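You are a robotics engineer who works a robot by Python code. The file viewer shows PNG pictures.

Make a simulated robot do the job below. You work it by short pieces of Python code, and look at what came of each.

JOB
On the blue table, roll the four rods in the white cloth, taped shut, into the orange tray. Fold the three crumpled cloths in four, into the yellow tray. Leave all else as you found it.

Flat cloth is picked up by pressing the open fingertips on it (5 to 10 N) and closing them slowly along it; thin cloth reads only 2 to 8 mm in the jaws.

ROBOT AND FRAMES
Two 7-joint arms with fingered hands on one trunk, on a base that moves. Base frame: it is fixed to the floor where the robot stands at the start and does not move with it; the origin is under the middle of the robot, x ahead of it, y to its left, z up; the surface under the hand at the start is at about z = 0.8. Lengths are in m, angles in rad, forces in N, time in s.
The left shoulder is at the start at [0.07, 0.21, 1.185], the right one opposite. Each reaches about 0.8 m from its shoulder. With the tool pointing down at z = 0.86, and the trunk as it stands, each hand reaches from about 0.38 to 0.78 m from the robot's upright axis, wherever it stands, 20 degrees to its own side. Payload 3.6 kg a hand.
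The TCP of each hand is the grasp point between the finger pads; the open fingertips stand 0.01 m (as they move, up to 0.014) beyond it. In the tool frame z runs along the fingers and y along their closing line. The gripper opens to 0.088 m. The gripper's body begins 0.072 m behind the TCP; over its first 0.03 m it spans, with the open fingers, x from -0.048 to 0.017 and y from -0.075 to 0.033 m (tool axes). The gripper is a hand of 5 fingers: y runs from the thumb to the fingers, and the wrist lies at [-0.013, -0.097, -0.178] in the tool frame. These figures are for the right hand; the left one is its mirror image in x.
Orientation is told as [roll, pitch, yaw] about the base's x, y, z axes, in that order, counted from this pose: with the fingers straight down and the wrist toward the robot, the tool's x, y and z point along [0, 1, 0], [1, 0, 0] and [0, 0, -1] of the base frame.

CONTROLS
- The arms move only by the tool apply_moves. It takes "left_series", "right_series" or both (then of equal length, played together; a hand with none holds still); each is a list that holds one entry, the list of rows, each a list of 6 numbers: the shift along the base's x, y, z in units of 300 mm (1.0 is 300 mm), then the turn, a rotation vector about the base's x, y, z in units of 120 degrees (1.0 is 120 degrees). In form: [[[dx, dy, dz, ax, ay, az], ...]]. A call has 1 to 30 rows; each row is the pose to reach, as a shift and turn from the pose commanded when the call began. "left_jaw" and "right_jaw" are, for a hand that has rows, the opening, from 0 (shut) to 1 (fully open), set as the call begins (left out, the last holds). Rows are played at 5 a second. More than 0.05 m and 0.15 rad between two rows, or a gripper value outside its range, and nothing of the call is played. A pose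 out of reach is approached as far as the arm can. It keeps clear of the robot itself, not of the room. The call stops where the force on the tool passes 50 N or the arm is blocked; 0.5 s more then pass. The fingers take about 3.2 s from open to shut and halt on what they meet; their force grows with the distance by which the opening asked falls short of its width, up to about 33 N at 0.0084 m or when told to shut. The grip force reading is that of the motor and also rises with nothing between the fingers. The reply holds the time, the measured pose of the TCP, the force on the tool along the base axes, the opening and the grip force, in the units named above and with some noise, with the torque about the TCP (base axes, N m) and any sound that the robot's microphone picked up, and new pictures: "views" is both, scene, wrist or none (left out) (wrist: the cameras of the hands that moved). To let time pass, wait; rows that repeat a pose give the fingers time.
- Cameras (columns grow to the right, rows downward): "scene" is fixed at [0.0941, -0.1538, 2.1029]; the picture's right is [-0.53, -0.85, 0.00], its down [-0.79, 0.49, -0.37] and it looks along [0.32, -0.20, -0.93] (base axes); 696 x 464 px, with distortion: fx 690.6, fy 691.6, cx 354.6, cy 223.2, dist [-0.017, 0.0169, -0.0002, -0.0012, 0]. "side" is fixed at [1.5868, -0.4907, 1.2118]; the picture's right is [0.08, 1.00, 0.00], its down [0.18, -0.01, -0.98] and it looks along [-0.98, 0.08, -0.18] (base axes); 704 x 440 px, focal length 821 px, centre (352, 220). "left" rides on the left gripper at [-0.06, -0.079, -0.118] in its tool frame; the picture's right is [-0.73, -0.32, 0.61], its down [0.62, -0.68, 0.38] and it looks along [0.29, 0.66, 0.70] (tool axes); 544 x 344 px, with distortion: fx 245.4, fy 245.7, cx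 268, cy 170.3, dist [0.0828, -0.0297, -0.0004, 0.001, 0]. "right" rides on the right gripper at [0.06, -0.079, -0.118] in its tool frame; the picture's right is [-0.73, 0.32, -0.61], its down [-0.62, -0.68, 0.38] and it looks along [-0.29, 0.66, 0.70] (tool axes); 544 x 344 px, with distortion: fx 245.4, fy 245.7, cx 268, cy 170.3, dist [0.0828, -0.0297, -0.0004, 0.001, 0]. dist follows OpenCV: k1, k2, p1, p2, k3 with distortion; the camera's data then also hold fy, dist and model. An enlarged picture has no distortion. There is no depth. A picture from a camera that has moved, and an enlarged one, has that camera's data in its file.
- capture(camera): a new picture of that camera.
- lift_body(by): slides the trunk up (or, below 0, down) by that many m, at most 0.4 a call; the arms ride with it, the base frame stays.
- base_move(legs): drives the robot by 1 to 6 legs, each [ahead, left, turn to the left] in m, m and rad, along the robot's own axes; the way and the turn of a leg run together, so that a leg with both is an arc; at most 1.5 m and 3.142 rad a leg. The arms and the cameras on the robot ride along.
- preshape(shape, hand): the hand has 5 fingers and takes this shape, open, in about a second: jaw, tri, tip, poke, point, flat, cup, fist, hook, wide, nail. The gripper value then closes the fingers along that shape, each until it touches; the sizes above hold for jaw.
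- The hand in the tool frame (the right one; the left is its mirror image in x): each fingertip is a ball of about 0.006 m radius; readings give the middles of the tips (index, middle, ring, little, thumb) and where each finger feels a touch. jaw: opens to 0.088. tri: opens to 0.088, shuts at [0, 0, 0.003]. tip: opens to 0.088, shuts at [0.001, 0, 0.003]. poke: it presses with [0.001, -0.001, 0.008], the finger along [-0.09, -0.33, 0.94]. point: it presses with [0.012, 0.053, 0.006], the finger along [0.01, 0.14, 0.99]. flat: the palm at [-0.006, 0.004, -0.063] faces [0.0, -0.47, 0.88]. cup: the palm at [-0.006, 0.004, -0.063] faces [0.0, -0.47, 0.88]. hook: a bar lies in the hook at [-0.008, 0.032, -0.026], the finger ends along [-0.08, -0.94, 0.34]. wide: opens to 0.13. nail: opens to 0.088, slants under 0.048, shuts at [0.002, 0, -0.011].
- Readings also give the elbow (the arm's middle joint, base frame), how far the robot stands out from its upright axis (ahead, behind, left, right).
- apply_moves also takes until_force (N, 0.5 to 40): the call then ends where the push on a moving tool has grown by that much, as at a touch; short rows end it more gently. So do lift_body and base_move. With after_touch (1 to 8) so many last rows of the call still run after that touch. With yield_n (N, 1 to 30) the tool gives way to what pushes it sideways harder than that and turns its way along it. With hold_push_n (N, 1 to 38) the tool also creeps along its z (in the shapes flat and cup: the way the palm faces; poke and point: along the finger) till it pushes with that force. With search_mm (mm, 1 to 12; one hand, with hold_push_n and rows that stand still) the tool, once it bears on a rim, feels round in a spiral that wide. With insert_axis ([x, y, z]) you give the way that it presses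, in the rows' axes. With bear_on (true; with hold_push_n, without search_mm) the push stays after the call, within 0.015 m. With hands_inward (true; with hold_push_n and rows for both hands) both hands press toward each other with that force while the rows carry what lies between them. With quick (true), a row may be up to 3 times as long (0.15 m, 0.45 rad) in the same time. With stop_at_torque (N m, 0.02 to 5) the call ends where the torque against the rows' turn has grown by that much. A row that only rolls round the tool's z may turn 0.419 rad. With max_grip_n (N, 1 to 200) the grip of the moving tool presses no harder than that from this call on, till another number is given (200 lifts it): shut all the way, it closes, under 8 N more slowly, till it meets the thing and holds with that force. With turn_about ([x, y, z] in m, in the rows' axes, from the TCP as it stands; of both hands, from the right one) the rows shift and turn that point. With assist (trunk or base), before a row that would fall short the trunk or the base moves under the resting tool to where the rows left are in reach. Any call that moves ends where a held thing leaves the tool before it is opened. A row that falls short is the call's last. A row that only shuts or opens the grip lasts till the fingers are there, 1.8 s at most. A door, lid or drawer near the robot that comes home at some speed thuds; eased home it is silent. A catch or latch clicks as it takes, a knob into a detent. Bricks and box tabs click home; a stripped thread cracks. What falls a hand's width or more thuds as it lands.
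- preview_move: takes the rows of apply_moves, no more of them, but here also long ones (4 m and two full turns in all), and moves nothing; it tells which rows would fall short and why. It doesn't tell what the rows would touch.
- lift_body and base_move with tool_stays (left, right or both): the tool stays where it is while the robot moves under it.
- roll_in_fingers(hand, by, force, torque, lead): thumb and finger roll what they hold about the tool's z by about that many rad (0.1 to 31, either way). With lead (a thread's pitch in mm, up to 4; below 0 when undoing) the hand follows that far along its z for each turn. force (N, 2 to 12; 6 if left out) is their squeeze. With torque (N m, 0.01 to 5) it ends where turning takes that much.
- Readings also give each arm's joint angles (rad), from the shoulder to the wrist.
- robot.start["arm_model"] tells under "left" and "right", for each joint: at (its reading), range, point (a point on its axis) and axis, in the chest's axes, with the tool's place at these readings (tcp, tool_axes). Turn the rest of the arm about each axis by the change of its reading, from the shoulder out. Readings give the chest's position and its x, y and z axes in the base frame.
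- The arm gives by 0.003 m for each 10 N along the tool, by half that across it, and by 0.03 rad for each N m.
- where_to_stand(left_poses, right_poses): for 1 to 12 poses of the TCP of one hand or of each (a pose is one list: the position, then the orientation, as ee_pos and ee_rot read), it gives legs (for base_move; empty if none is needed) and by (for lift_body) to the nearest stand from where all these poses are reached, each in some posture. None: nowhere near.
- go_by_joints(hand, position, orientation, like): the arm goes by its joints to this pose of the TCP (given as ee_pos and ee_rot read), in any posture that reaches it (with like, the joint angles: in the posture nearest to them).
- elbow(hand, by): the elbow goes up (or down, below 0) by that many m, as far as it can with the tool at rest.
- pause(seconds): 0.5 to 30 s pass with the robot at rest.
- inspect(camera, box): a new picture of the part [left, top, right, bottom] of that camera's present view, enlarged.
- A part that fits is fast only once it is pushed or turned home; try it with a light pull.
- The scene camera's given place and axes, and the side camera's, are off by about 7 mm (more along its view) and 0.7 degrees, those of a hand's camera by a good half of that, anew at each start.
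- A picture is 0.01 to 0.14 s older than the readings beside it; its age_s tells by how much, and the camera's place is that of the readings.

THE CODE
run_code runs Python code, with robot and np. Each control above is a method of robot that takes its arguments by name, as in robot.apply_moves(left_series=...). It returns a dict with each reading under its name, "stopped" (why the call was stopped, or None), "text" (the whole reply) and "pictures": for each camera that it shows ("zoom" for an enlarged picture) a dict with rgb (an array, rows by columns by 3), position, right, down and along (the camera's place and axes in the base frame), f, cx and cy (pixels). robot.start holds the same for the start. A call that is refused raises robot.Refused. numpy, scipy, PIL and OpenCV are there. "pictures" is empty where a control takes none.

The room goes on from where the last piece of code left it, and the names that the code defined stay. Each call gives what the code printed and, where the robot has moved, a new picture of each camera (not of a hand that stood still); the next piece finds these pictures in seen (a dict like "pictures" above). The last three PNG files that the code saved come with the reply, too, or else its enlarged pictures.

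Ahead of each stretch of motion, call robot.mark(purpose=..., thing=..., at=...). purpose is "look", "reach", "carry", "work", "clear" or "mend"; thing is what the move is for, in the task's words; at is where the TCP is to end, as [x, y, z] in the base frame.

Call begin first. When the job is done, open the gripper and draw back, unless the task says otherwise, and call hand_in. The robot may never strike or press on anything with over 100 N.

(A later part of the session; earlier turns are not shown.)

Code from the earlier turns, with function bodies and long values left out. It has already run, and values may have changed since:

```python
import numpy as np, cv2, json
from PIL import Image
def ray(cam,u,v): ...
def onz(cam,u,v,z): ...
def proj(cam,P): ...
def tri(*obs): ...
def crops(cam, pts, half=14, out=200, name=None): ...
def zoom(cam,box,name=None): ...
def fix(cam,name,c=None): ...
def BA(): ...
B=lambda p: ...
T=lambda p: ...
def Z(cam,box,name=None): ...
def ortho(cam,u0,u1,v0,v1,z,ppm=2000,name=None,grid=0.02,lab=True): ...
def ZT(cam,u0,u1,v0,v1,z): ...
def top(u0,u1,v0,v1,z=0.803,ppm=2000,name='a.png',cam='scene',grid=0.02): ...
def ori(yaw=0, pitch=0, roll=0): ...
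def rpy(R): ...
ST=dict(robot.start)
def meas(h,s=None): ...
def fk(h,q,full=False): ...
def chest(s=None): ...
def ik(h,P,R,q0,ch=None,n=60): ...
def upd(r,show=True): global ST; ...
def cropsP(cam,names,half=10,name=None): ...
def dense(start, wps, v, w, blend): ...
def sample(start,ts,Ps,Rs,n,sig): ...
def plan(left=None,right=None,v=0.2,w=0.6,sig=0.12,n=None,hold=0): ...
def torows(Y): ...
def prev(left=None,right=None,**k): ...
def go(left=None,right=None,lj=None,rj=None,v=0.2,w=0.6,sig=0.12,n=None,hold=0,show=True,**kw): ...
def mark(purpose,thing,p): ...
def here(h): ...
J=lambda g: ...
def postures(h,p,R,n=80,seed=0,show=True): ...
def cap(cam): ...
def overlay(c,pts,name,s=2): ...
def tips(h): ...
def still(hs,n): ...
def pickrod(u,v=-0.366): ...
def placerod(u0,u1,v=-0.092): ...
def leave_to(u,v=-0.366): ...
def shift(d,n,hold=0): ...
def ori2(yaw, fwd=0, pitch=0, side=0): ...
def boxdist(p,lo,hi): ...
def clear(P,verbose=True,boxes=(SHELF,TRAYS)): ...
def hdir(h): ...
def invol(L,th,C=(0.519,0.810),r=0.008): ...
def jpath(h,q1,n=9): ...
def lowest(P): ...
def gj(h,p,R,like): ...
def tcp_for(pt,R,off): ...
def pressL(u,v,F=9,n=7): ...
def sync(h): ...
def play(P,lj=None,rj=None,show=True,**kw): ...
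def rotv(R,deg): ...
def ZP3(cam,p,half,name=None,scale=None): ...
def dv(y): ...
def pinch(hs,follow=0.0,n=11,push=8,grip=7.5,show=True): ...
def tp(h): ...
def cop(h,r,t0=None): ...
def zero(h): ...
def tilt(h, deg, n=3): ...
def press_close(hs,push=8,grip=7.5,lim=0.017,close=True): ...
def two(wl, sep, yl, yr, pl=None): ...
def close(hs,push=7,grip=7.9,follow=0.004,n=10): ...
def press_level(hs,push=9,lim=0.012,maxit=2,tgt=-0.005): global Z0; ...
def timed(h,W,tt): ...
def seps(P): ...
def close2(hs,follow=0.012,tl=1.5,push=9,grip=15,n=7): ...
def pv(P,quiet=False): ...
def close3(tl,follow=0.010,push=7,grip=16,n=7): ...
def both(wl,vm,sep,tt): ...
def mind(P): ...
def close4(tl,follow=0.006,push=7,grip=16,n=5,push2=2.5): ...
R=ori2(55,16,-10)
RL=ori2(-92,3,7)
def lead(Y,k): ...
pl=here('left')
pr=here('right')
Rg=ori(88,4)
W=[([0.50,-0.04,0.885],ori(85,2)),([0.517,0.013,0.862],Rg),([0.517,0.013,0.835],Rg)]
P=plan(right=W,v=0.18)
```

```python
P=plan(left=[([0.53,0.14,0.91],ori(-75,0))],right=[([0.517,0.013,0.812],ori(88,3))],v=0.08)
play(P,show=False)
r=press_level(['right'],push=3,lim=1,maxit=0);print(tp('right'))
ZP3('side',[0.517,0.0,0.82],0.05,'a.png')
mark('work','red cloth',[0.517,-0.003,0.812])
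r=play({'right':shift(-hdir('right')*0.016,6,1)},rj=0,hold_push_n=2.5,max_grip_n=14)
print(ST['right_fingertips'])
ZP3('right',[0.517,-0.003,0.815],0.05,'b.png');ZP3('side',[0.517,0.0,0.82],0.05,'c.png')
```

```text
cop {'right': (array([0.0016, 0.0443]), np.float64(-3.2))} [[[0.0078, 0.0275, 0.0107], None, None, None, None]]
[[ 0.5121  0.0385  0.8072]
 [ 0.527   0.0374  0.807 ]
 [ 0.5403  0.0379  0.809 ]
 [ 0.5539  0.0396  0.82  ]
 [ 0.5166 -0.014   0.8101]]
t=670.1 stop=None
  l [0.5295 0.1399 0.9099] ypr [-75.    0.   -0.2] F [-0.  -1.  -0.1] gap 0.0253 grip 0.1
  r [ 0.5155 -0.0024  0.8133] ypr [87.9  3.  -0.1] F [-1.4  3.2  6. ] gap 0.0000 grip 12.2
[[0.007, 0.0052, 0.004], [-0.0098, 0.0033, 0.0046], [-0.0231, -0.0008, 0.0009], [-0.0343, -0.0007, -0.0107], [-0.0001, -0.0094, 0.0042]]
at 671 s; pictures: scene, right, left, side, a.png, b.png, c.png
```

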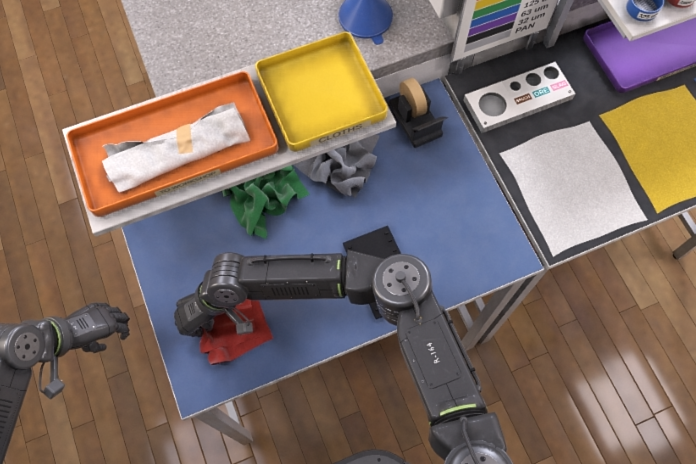

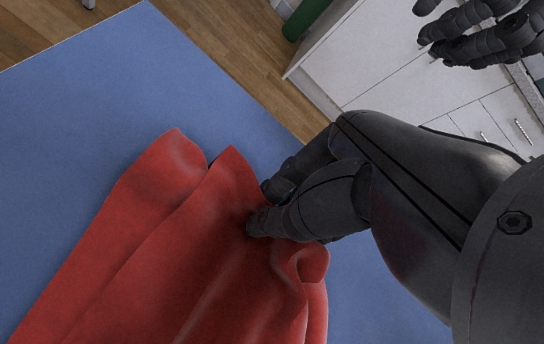

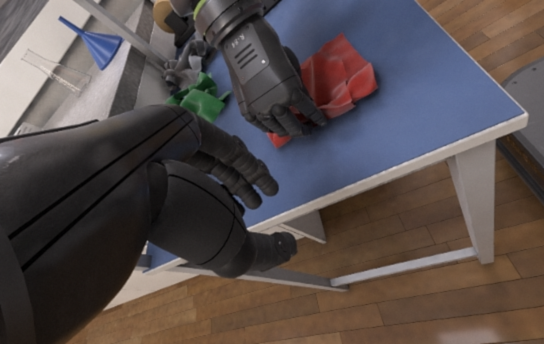

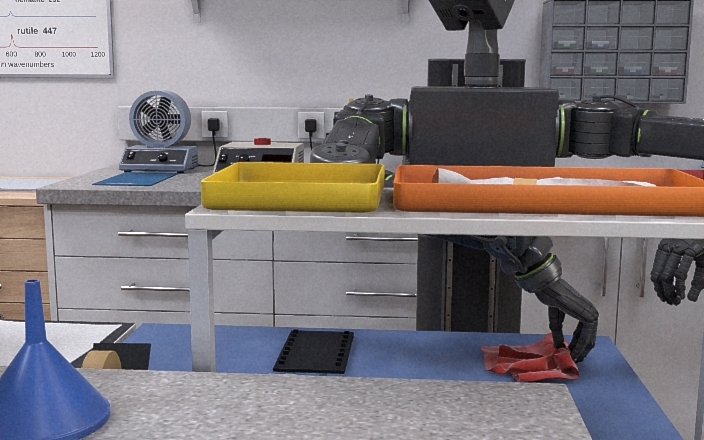

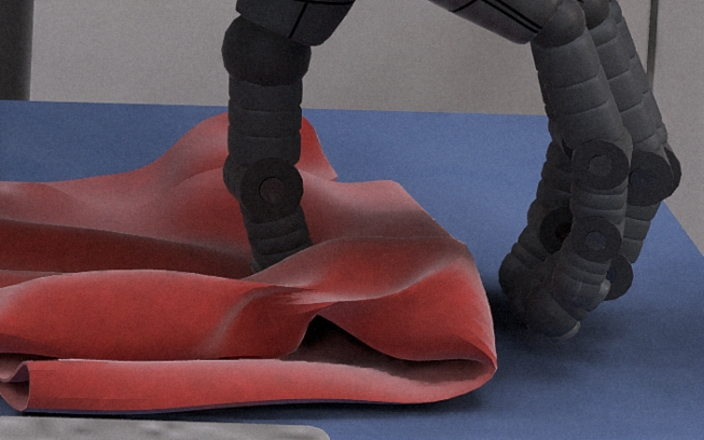

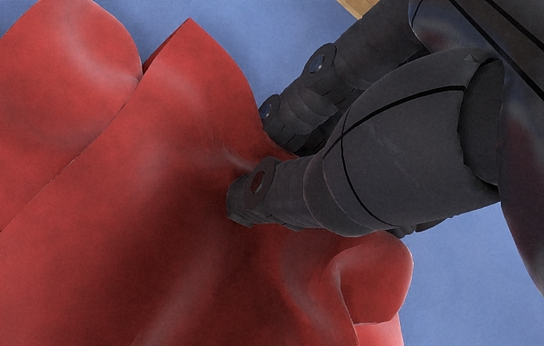

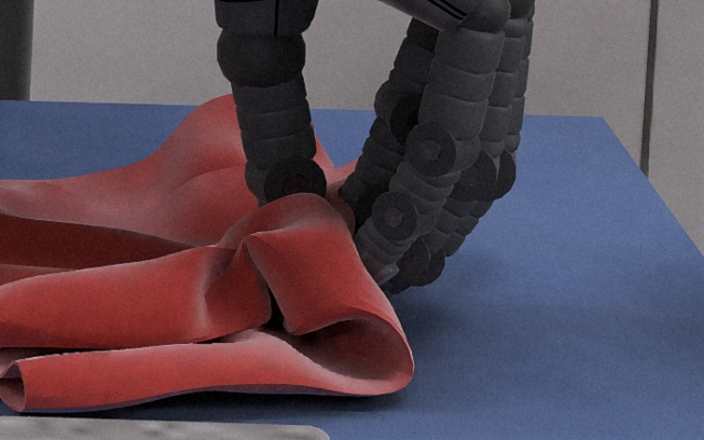

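```python
W=[([0.5155,-0.006,0.835],ori(88,2),0.06),([0.515,-0.04,0.89],ori(86,0),0.12),([0.515,-0.08,0.95],ori(80,0),0.12)]
P=plan(right=W)
if pv(P):
    mark('carry','red cloth',[0.715,-0.35,1.09]);play(P);print(ST['right_fingertips'])
    ZP3('right',[0.515,-0.08,0.90],0.09,'a.png');ZP3('left',[0.515,-0.08,0.89],0.09,'b.png');ZP3('side',[0.515,-0.08,0.89],0.09,'c.png')
```

```text
['every row is in reach'] 10
right shelf clearance (np.float64(0.084), 3, 0) ik err 0.0002 q [ 1.6   0.5  -1.53  1.63  1.78 -0.99 -0.31] elbow [ 0.3615 -0.429   1.1141]
right table clearance (np.float64(0.007), 0, 5)
t=673.0 stop=None
  l [0.5301 0.1396 0.9096] ypr [-75.    0.   -0.3] F [-0.6 -0.3  0.2] gap 0.0253 grip 0.0
  r [ 0.5159 -0.0809  0.9497] ypr [80.2  0.  -0.2] F [-0.4  0.7 -0.9] gap 0.0000 grip 13.6
[[0.0062, 0.004, 0.0034], [-0.0119, 0.0019, 0.0056], [-0.0227, -0.0023, 0.0019], [-0.0343, -0.0007, -0.0107], [0.0, -0.0077, 0.0039]]
at 674 s; pictures: scene, right, side, a.png, b.png, c.png
```

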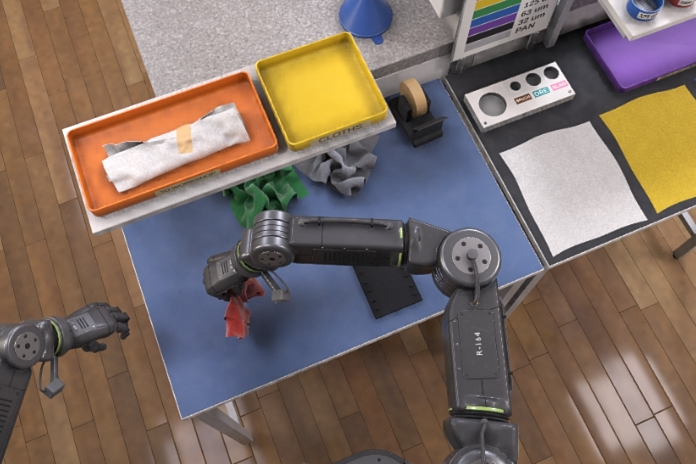

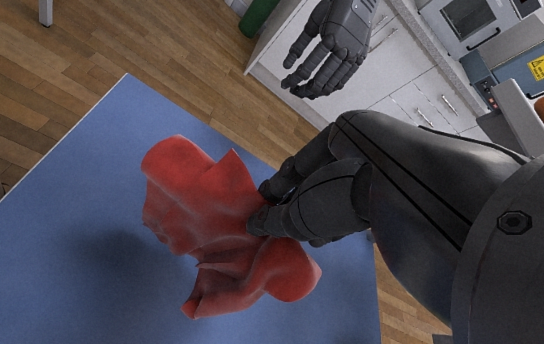

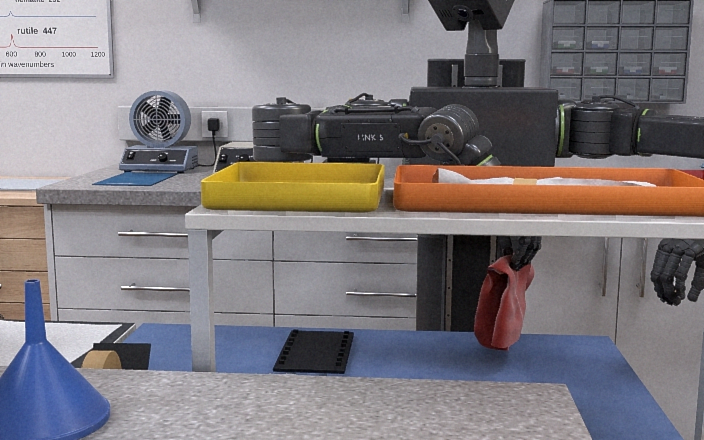

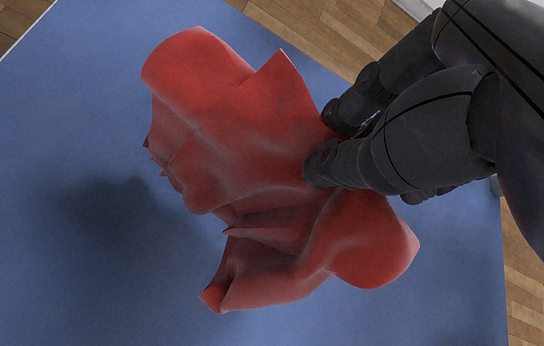

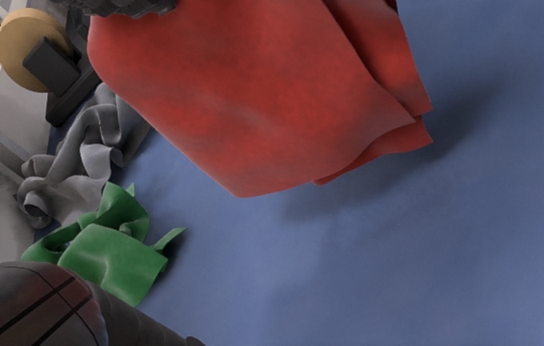

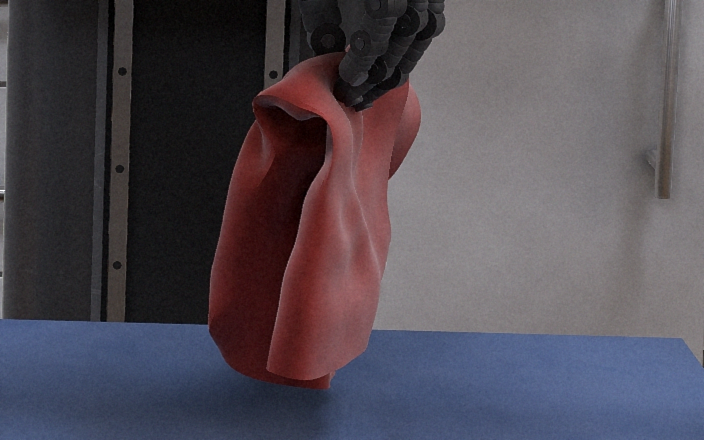

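```python
W=[([0.52,-0.20,1.08],ori(48,-8)),([0.545,-0.32,1.19],ori(12,-18)),([0.60,-0.35,1.215],ori(2,-22))]
P=plan(right=W,v=0.2,w=0.62)
Pl=plan(right=W+[([0.70,-0.35,1.195],ori(2,-24)),([0.76,-0.35,1.15],ori(2,-26)),([0.805,-0.35,1.095],ori(2,-28))],v=0.2,w=0.62)
ok=pv(Pl)
if ok and pv(P):
    play(P);print(ST['right_fingertips'])
    ZP3('side',[0.62,-0.35,1.15],0.1,'a.png');ZP3('scene',[0.68,-0.35,1.12],0.12,'b.png');ZP3('left',[0.6,-0.35,1.15],0.12,'c.png')
```

```text
['every row is in reach'] 20
right shelf clearance (np.float64(0.006), 19, 5) ik err 0.0002 q [ 1.75  0.52 -1.56  0.84  1.18 -0.68  0.48] elbow [ 0.3561 -0.4349  1.1547]
right table clearance (np.float64(0.152), 0, 5)
['every row is in reach'] 14
right shelf clearance (np.float64(0.079), 4, 5) ik err 0.0002 q [ 2.1   0.96 -1.5   1.7   1.26 -1.25  0.76] elbow [ 0.2516 -0.5426  1.2084]
right table clearance (np.float64(0.152), 0, 5)
t=677.6 stop=None
  l [0.53   0.139  0.9099] ypr [-75.    0.   -0.3] F [-0.1 -0.3  0.3] gap 0.0253 grip 0.1
  r [ 0.5998 -0.3508  1.2155] ypr [  2.3 -21.8  -0.2] F [-1.2  1.2 -0.4] gap 0.0000 grip 13.6
[[0.0062, 0.004, 0.0034], [-0.0105, 0.0018, 0.0051], [-0.0227, -0.0023, 0.0019], [-0.0343, -0.0007, -0.0107], [0.0, -0.0077, 0.0039]]
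Traceback (most recent call last):
  File "code237", line 7, in <module>
    ZP3('side',[0.62,-0.35,1.15],0.1,'a.png');ZP3('scene',[0.68,-0.35,1.12],0.12,'b.png');ZP3('left',[0.6,-0.35,1.15],0.12,'c.png')
                                                                                          ~~~^^^^^^^^^^^^^^^^^^^^^^^^^^^^^^^^^^^^^^
  File "code108", line 5, in ZP3
    c=Z(cam,[max(0,q[0]-hp*a),max(0,q[1]-hp),min(Wd,q[0]+hp*a),min(H,q[1]+hp)])
  File "code7", line 7, in Z
    def Z(cam,box,name=None): return fix(zoom(cam,box,name),cam)
                                         ~~~~^^^^^^^^^^^^^^
  File "code5", line 5, in zoom
    z=robot.inspect(camera=cam,box=b)['pictures']['zoom']
      ~~~~~~~~~~~~~^^^^^^^^^^^^^^^^^^
Refused: -142 is not a number from 0 to 344
at 678 s; pictures: scene, right, side, a.png, b.png
```

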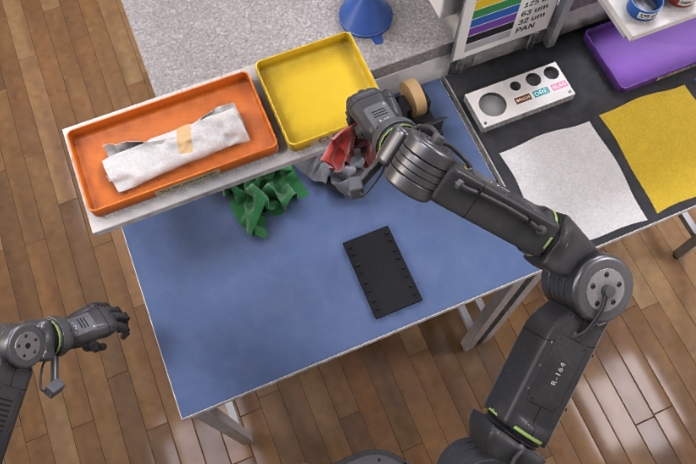

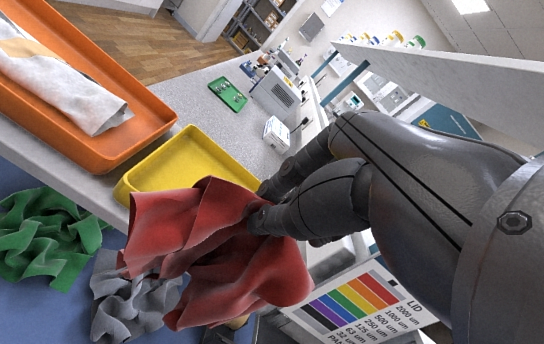

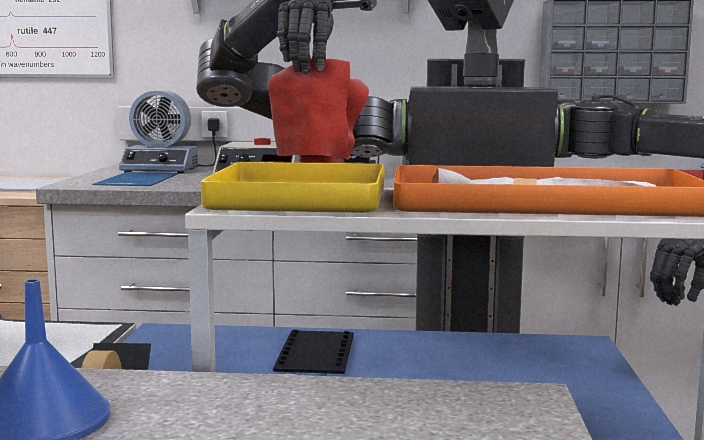

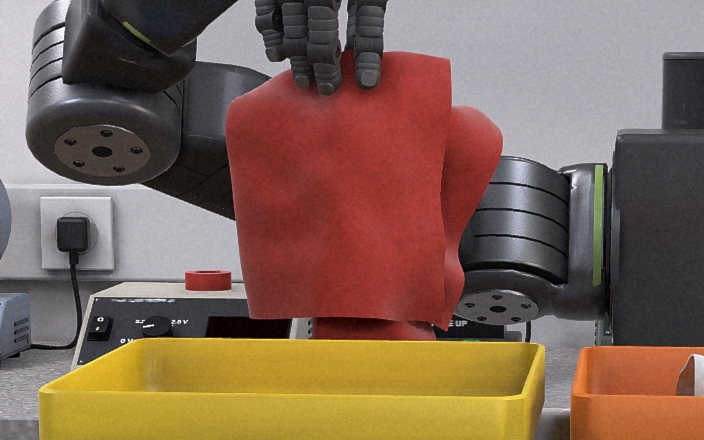

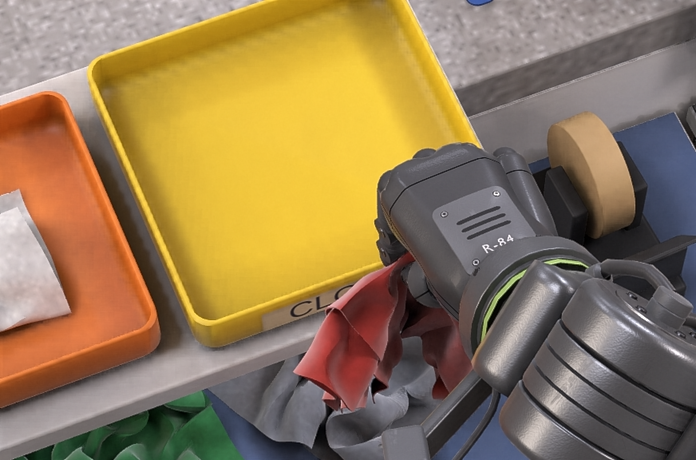

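```python
vt=-0.354
W=[([0.635,vt,1.24],ori(1,-23),0.12),([0.712,vt,1.238],ori(1,-25),0.12),([0.720,vt,1.198],ori(1,-25),0.07),([0.745,vt,1.175],ori(1,-25),0.07),([0.785,vt,1.143],ori(1,-26),0.07),([0.812,vt,1.108],ori(1,-28),0.07)]
P=plan(right=W)
if pv(P):
    play(P);print(ST['right_fingertips'],tp('right'))
    ZP3('side',[0.76,-0.35,1.11],0.08,'a.png');ZP3('scene',[0.757,-0.35,1.09],0.11,'b.png');Image.fromarray(cap('right')['rgb']).resize((1088,688),Image.BICUBIC).save('c.png')
```

```text
['every row is in reach'] 19
right shelf clearance (np.float64(0.019), 18, 5) ik err 0.0002 q [ 1.75  0.46 -1.52  0.74  1.21 -0.69  0.41] elbow [ 0.3614 -0.4205  1.1588]
right table clearance (np.float64(0.319), 18, 5)
t=682.8 stop=None
  l [0.5301 0.1392 0.9098] ypr [-75.    0.   -0.3] F [ 0.  -0.1  0. ] gap 0.0253 grip 0.1
  r [ 0.812  -0.3537  1.1083] ypr [  1.2 -27.7  -0.3] F [-0.6  0.7  0.5] gap 0.0000 grip 14.0
[[0.0062, 0.004, 0.0034], [-0.0105, 0.0018, 0.0051], [-0.0227, -0.0023, 0.0019], [-0.0343, -0.0007, -0.0107], [0.0, -0.0077, 0.0039]] [[ 0.817  -0.3474  1.1071]
 [ 0.8162 -0.3641  1.1047]
 [ 0.8113 -0.3764  1.1056]
 [ 0.8071 -0.388   1.1176]
 [ 0.807  -0.3538  1.1013]]
at 683 s; pictures: scene, right, side, a.png, b.png, c.png
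```

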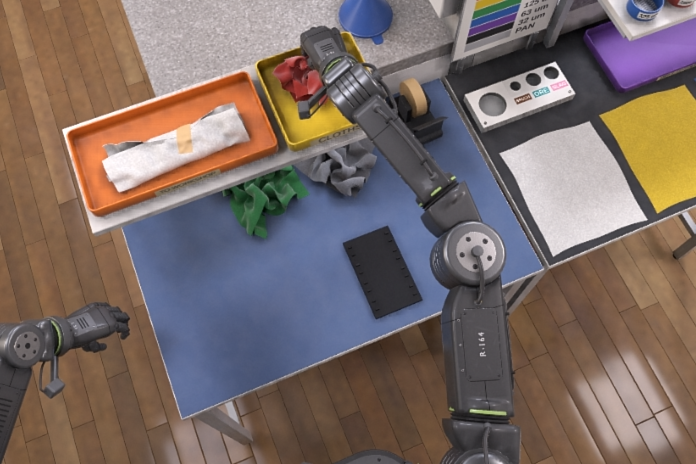

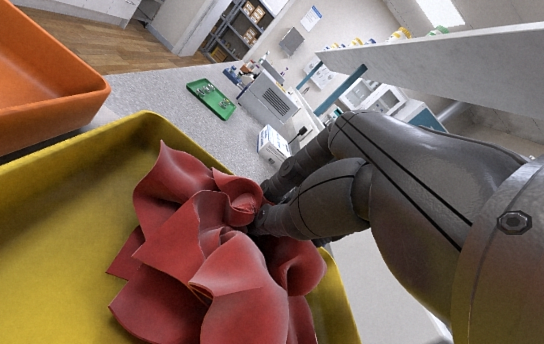

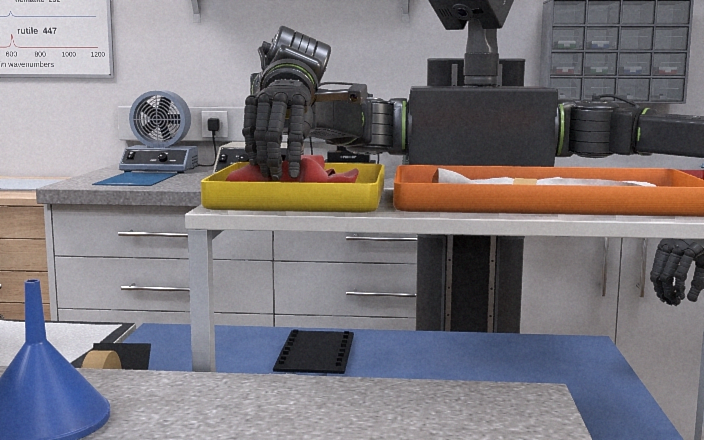

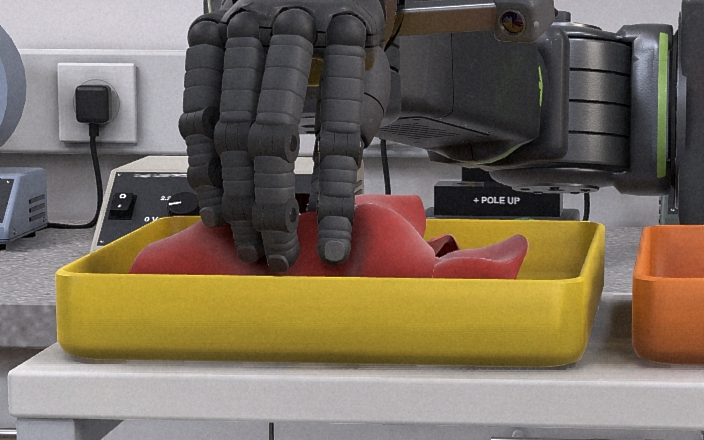

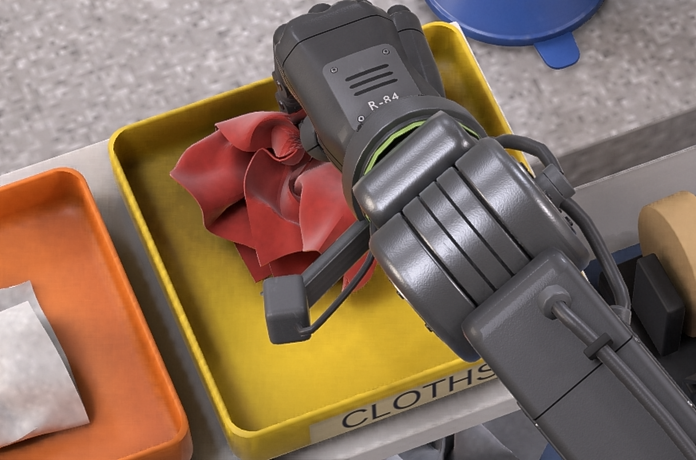

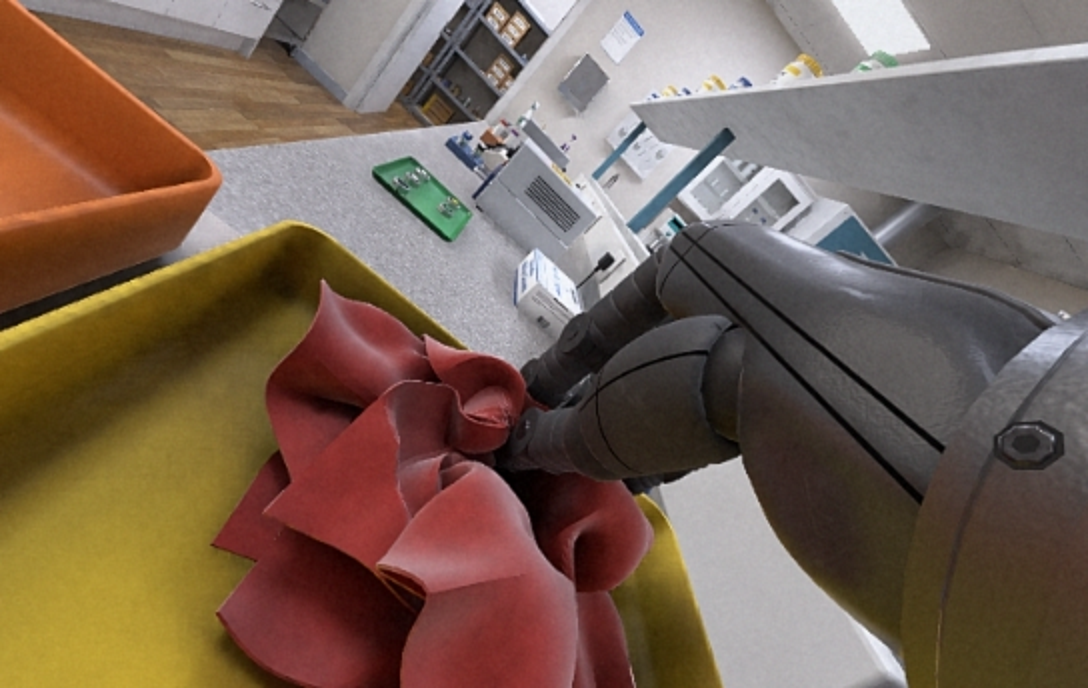

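```python
c1=cap('right');c2=ZP3('scene',[0.757,-0.35,1.09],0.11)
for nm,a,b in [('c top',(265/2,512/2),(260,264)),('c 2nd',(213/2,545/2),(234,243)),('c3',(218/2,613/2),(257,283)),('loop',(323/2,281/2),(170,175))]:
    p,e=tri((c1,*a),(c2,*b));print(nm,T(p),e, T(onz(c1,*a,1.078)))
for nm,a,b in [('rim FL',(295/2,222/2),(112,135))]:
    p,e=tri((c1,*a),(c2,*b));print(nm,T(p),e)
ortho(c2,0.65,0.87,-0.46,-0.24,1.08,4000,'a.png');
```

```text
c top [ 0.756  -0.305   1.0922] [0.0, 0.0] [ 0.768  -0.3066  1.078 ]
c 2nd [ 0.8581 -0.316   0.9468] [0.007, 0.007] [ 0.7564 -0.3023  1.078 ]
c3 [ 1.4651 -0.4846 -0.0746] [0.0025, 0.0025] [ 0.7464 -0.3102  1.078 ]
loop [ 0.8071 -0.2813  1.1089] [0.0003, 0.0003] [ 0.8629 -0.2753  1.078 ]
rim FL [ 0.8426 -0.2627  1.1009] [0.0021, 0.0021]
at 683 s; pictures: a.png
```

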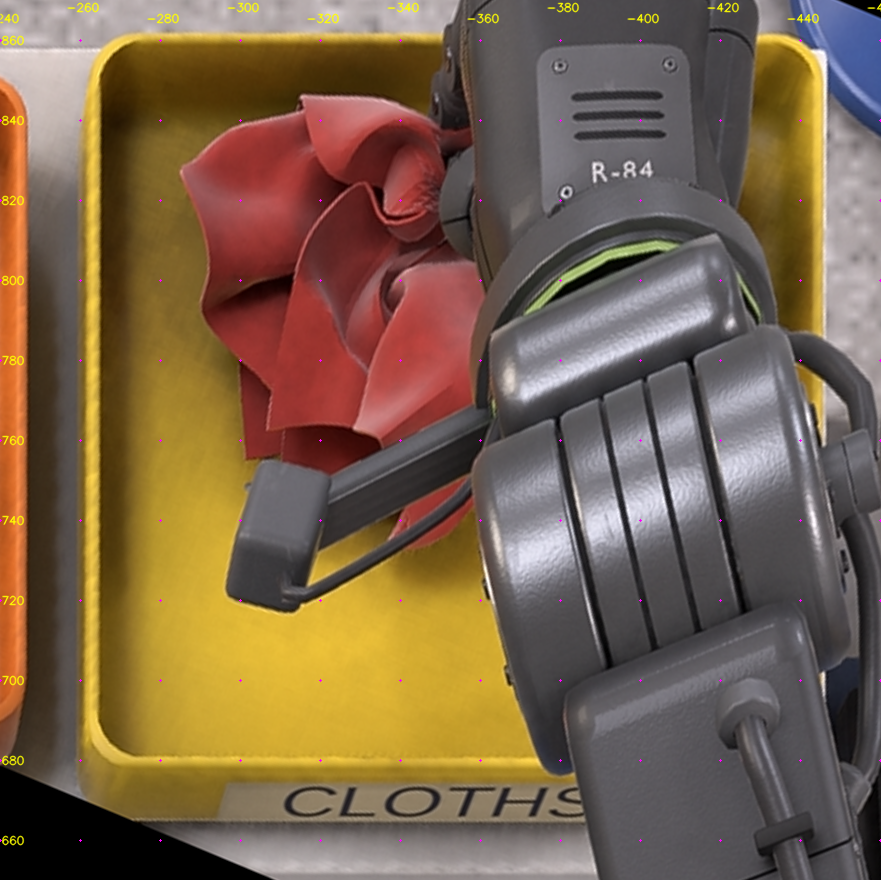

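```python
mark('mend','red cloth',[0.60,vt,1.20])
W=[([0.79,vt,1.16],ori(1,-27),0.12),([0.735,vt,1.225],ori(1,-25),0.12),([0.69,vt,1.245],ori(1,-24),0.12),([0.615,vt,1.242],ori(1,-22),0.12),([0.595,vt,1.215],ori(1,-22),0.1)]
P=plan(right=W)
if pv(P):
    play(P);print(ST['right_fingertips'])
    c1=ZP3('side',[0.62,-0.35,1.15],0.1,'a.png');c2=ZP3('scene',[0.62,-0.35,1.14],0.1,'b.png');c3=cap('right');Image.fromarray(c3['rgb']).resize((1088,688),Image.BICUBIC).save('c.png')
```

```text
['every row is in reach'] 15
right shelf clearance (np.float64(0.024), 0, 5) ik err 0.0001 q [ 2.08  0.97 -1.47  1.72  1.24 -1.28  0.77] elbow [ 0.2504 -0.5459  1.2058]
right table clearance (np.float64(0.324), 0, 5)
t=686.2 stop=None
  l [0.53   0.1388 0.9098] ypr [-75.1   0.   -0.3] F [-0.4 -0.1  0.3] gap 0.0253 grip 0.1
  r [ 0.5946 -0.3546  1.2146] ypr [  0.7 -22.1   0. ] F [-0.6  0.5  0.4] gap 0.0000 grip 14.7
[[0.0062, 0.004, 0.0034], [-0.0105, 0.0018, 0.0051], [-0.0227, -0.0023, 0.0019], [-0.0343, -0.0007, -0.0107], [0.0, -0.0077, 0.0039]]
at 687 s; pictures: scene, right, side, a.png, b.png, c.png
```

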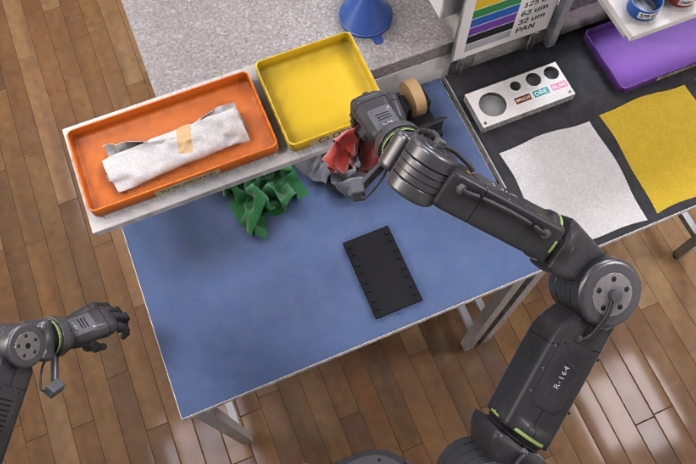

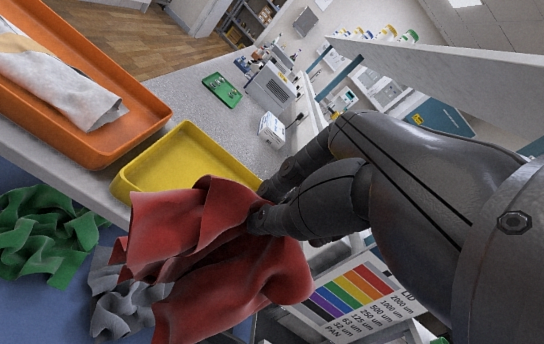

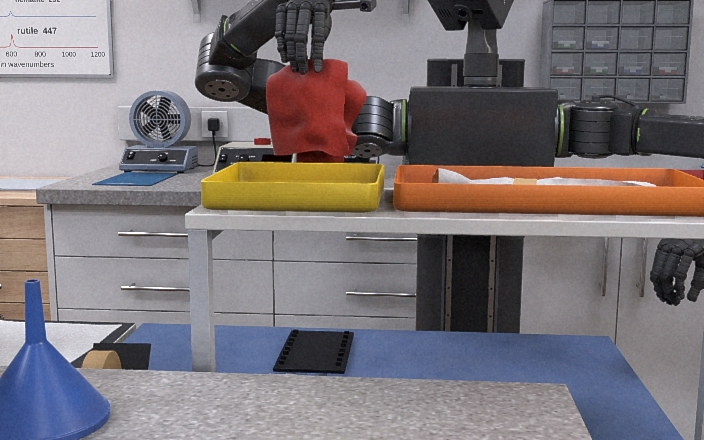

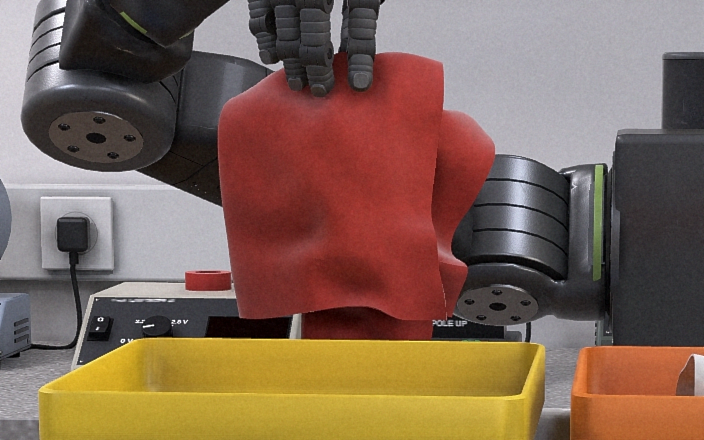

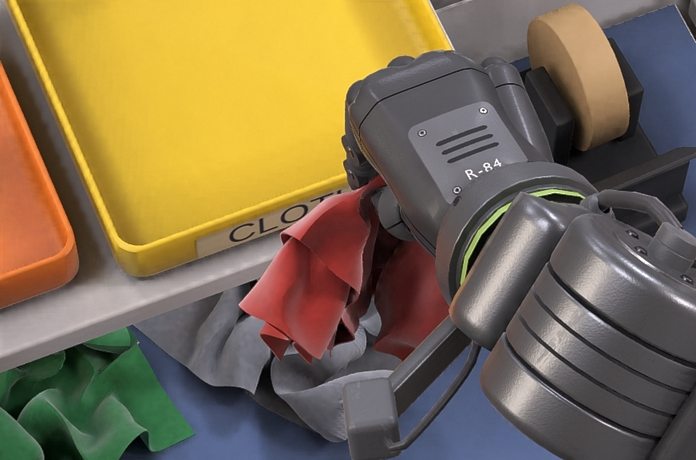

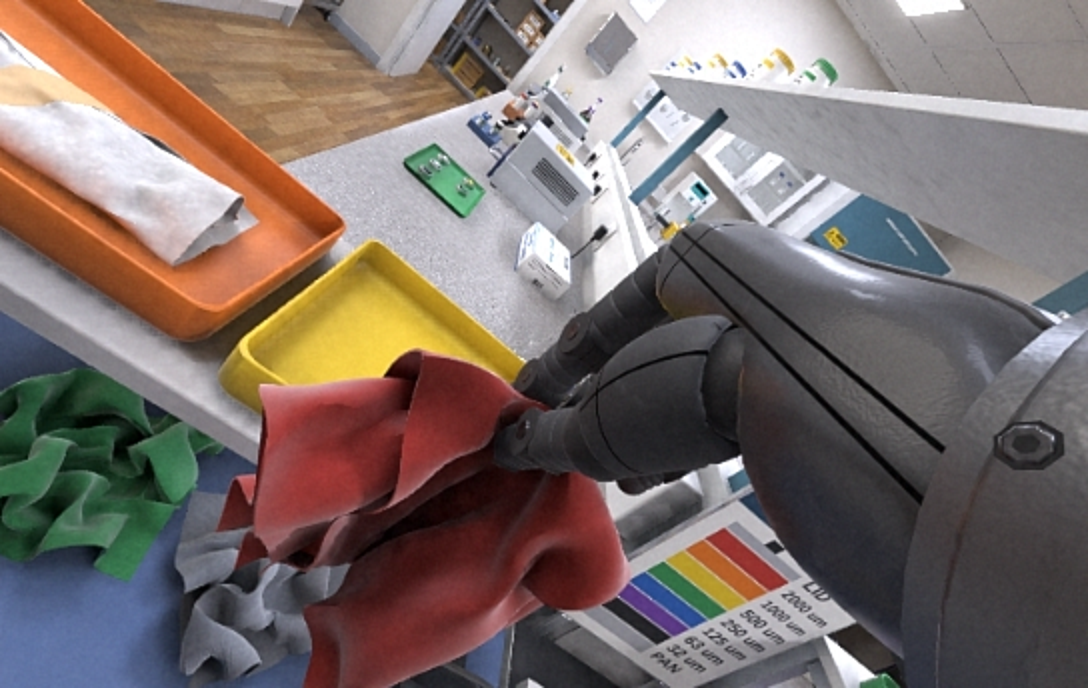

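```python
mark('carry','red cloth',[0.815,vt,1.10])
W=[([0.605,vt,1.18],ori(1,-22),0.1),([0.66,vt,1.158],ori(1,-20),0.09),([0.71,vt,1.142],ori(1,-20),0.07),([0.77,vt,1.122],ori(1,-22),0.06),([0.812,vt,1.108],ori(1,-25),0.05)]
P=plan(right=W)
if pv(P):
    play(P);print(ST['right_fingertips'],tp('right'))
    ZP3('side',[0.76,-0.35,1.11],0.08,'a.png');c2=ZP3('scene',[0.757,-0.35,1.09],0.11);ortho(c2,0.65,0.87,-0.46,-0.24,1.08,4000,'b.png');Image.fromarray(cap('right')['rgb']).resize((1088,688),Image.BICUBIC).save('c.png')
```

```text
['every row is in reach'] 21
right shelf clearance (np.float64(0.018), 20, 5) ik err 0.0002 q [ 1.79  0.41 -1.58  0.63  1.35 -0.72  0.31] elbow [ 0.365  -0.4053  1.168 ]
right table clearance (np.float64(0.318), 20, 5)
t=691.6 stop=None
  l [0.53   0.1392 0.9098] ypr [-75.    0.   -0.3] F [-0.1 -0.3  0.3] gap 0.0253 grip 0.1
  r [ 0.812  -0.354   1.1083] ypr [  0.9 -25.   -0. ] F [-1.1  0.8  0.4] gap 0.0000 grip 14.3
[[0.0062, 0.004, 0.0034], [-0.0105, 0.0018, 0.0051], [-0.0227, -0.0023, 0.0019], [-0.0343, -0.0007, -0.0107], [0.0, -0.0077, 0.0039]] [[ 0.8169 -0.3477  1.1069]
 [ 0.8159 -0.3644  1.1044]
 [ 0.811  -0.3767  1.1056]
 [ 0.8073 -0.3884  1.1177]
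 [ 0.8066 -0.3541  1.1015]]
at 692 s; pictures: scene, right, side, a.png, b.png, c.png
```

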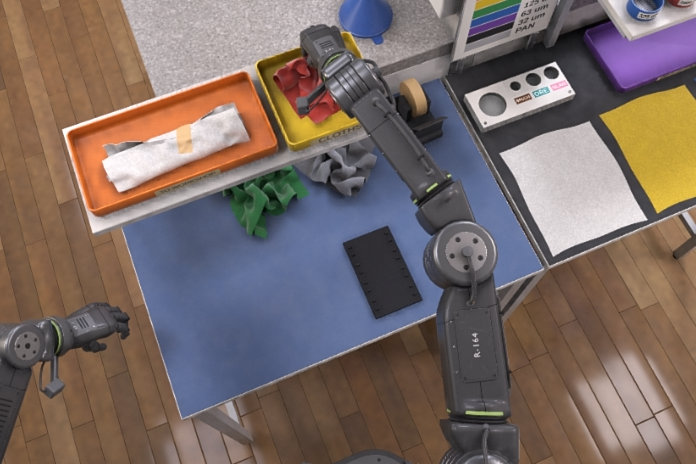

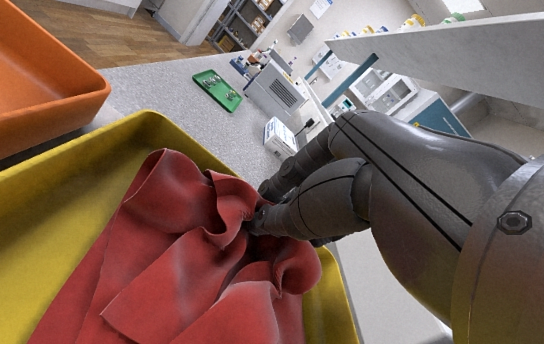

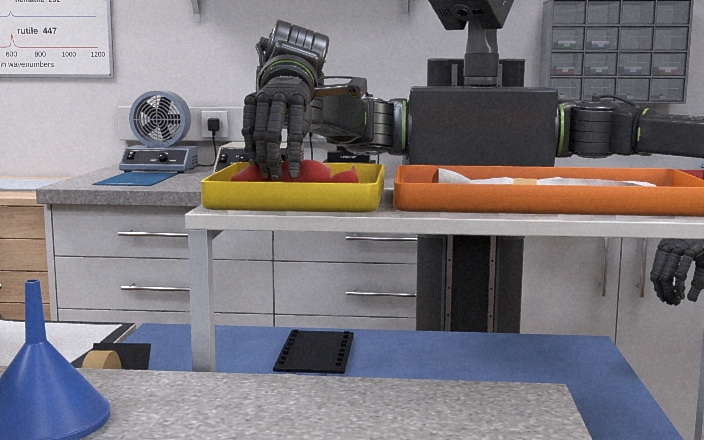

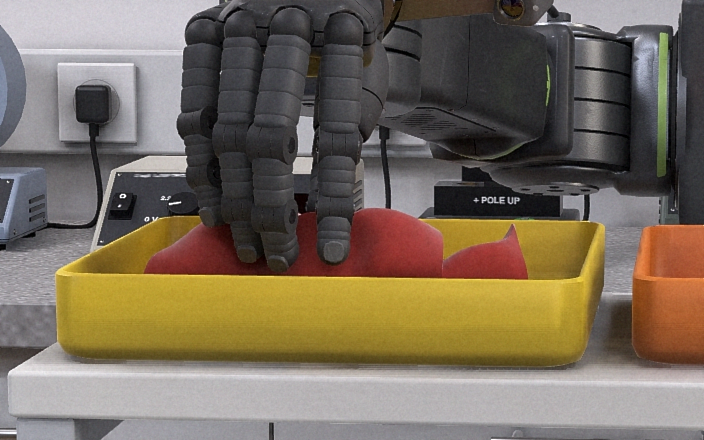

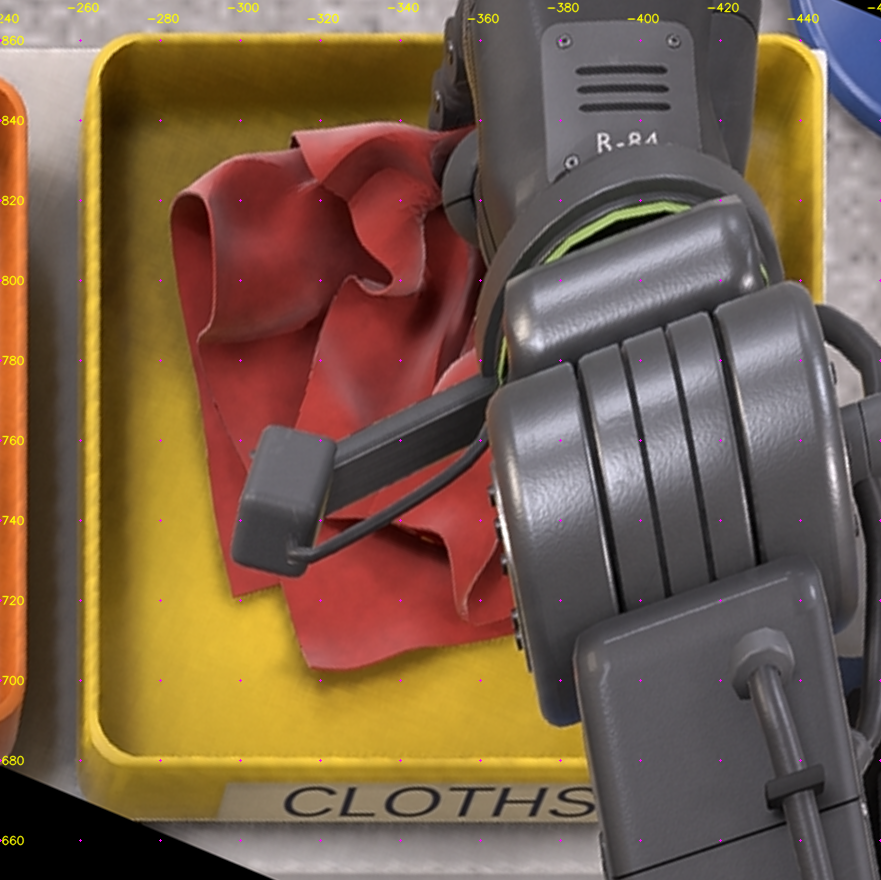

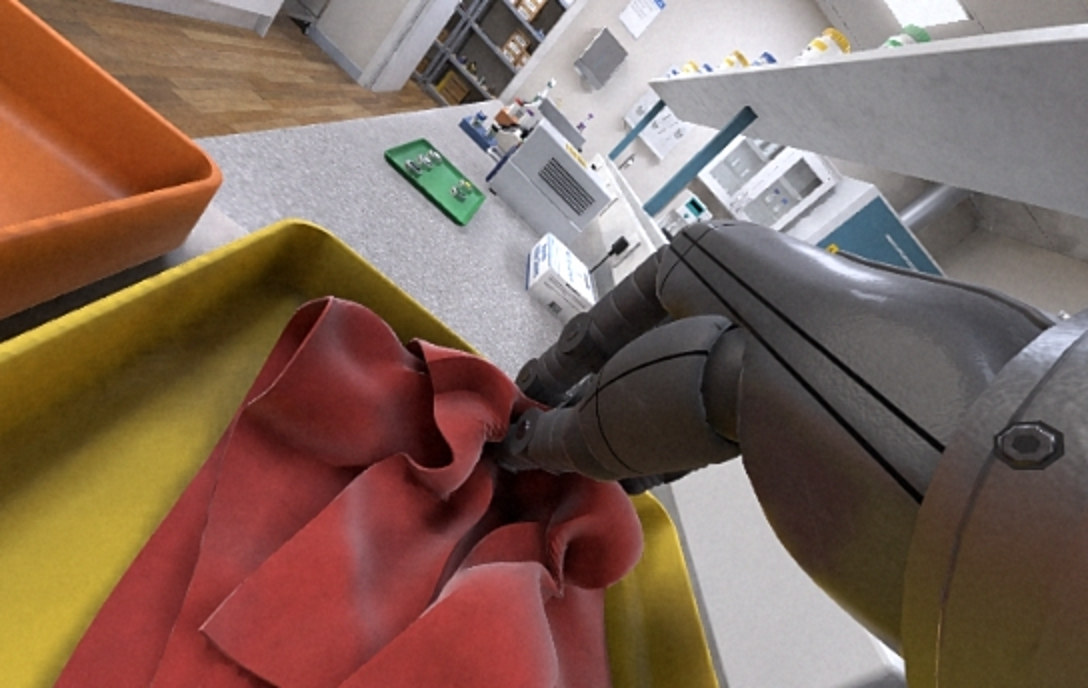

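```python
go(right=[([0.816,vt,1.094],ori(1,-22))],v=0.05,show=False)
mark('clear','red cloth',[0.62,-0.35,1.18])
play({'right':shift(B([-0.005,0,0.002]),4)},rj=J(0.022));print(tp('right'))
ZP3('side',[0.76,-0.35,1.11],0.08,'a.png');Image.fromarray(cap('right')['rgb']).resize((1088,688),Image.BICUBIC).save('c.png')
```

```text
t=694.0 stop=None
  l [0.53   0.1393 0.9098] ypr [-75.    0.   -0.3] F [-0.2 -0.2  0. ] gap 0.0253 grip 0.1
  r [ 0.8112 -0.3541  1.096 ] ypr [  1.1 -22.1  -0.3] F [-0.2  0.6  0.2] gap 0.0223 grip 0.0
[[ 0.8271 -0.3488  1.0991]
 [ 0.8283 -0.3645  1.0996]
 [ 0.8271 -0.3772  1.1025]
 [ 0.8257 -0.3897  1.1125]
 [ 0.7956 -0.3541  1.0861]]
at 694 s; pictures: scene, right, side, a.png, c.png
```

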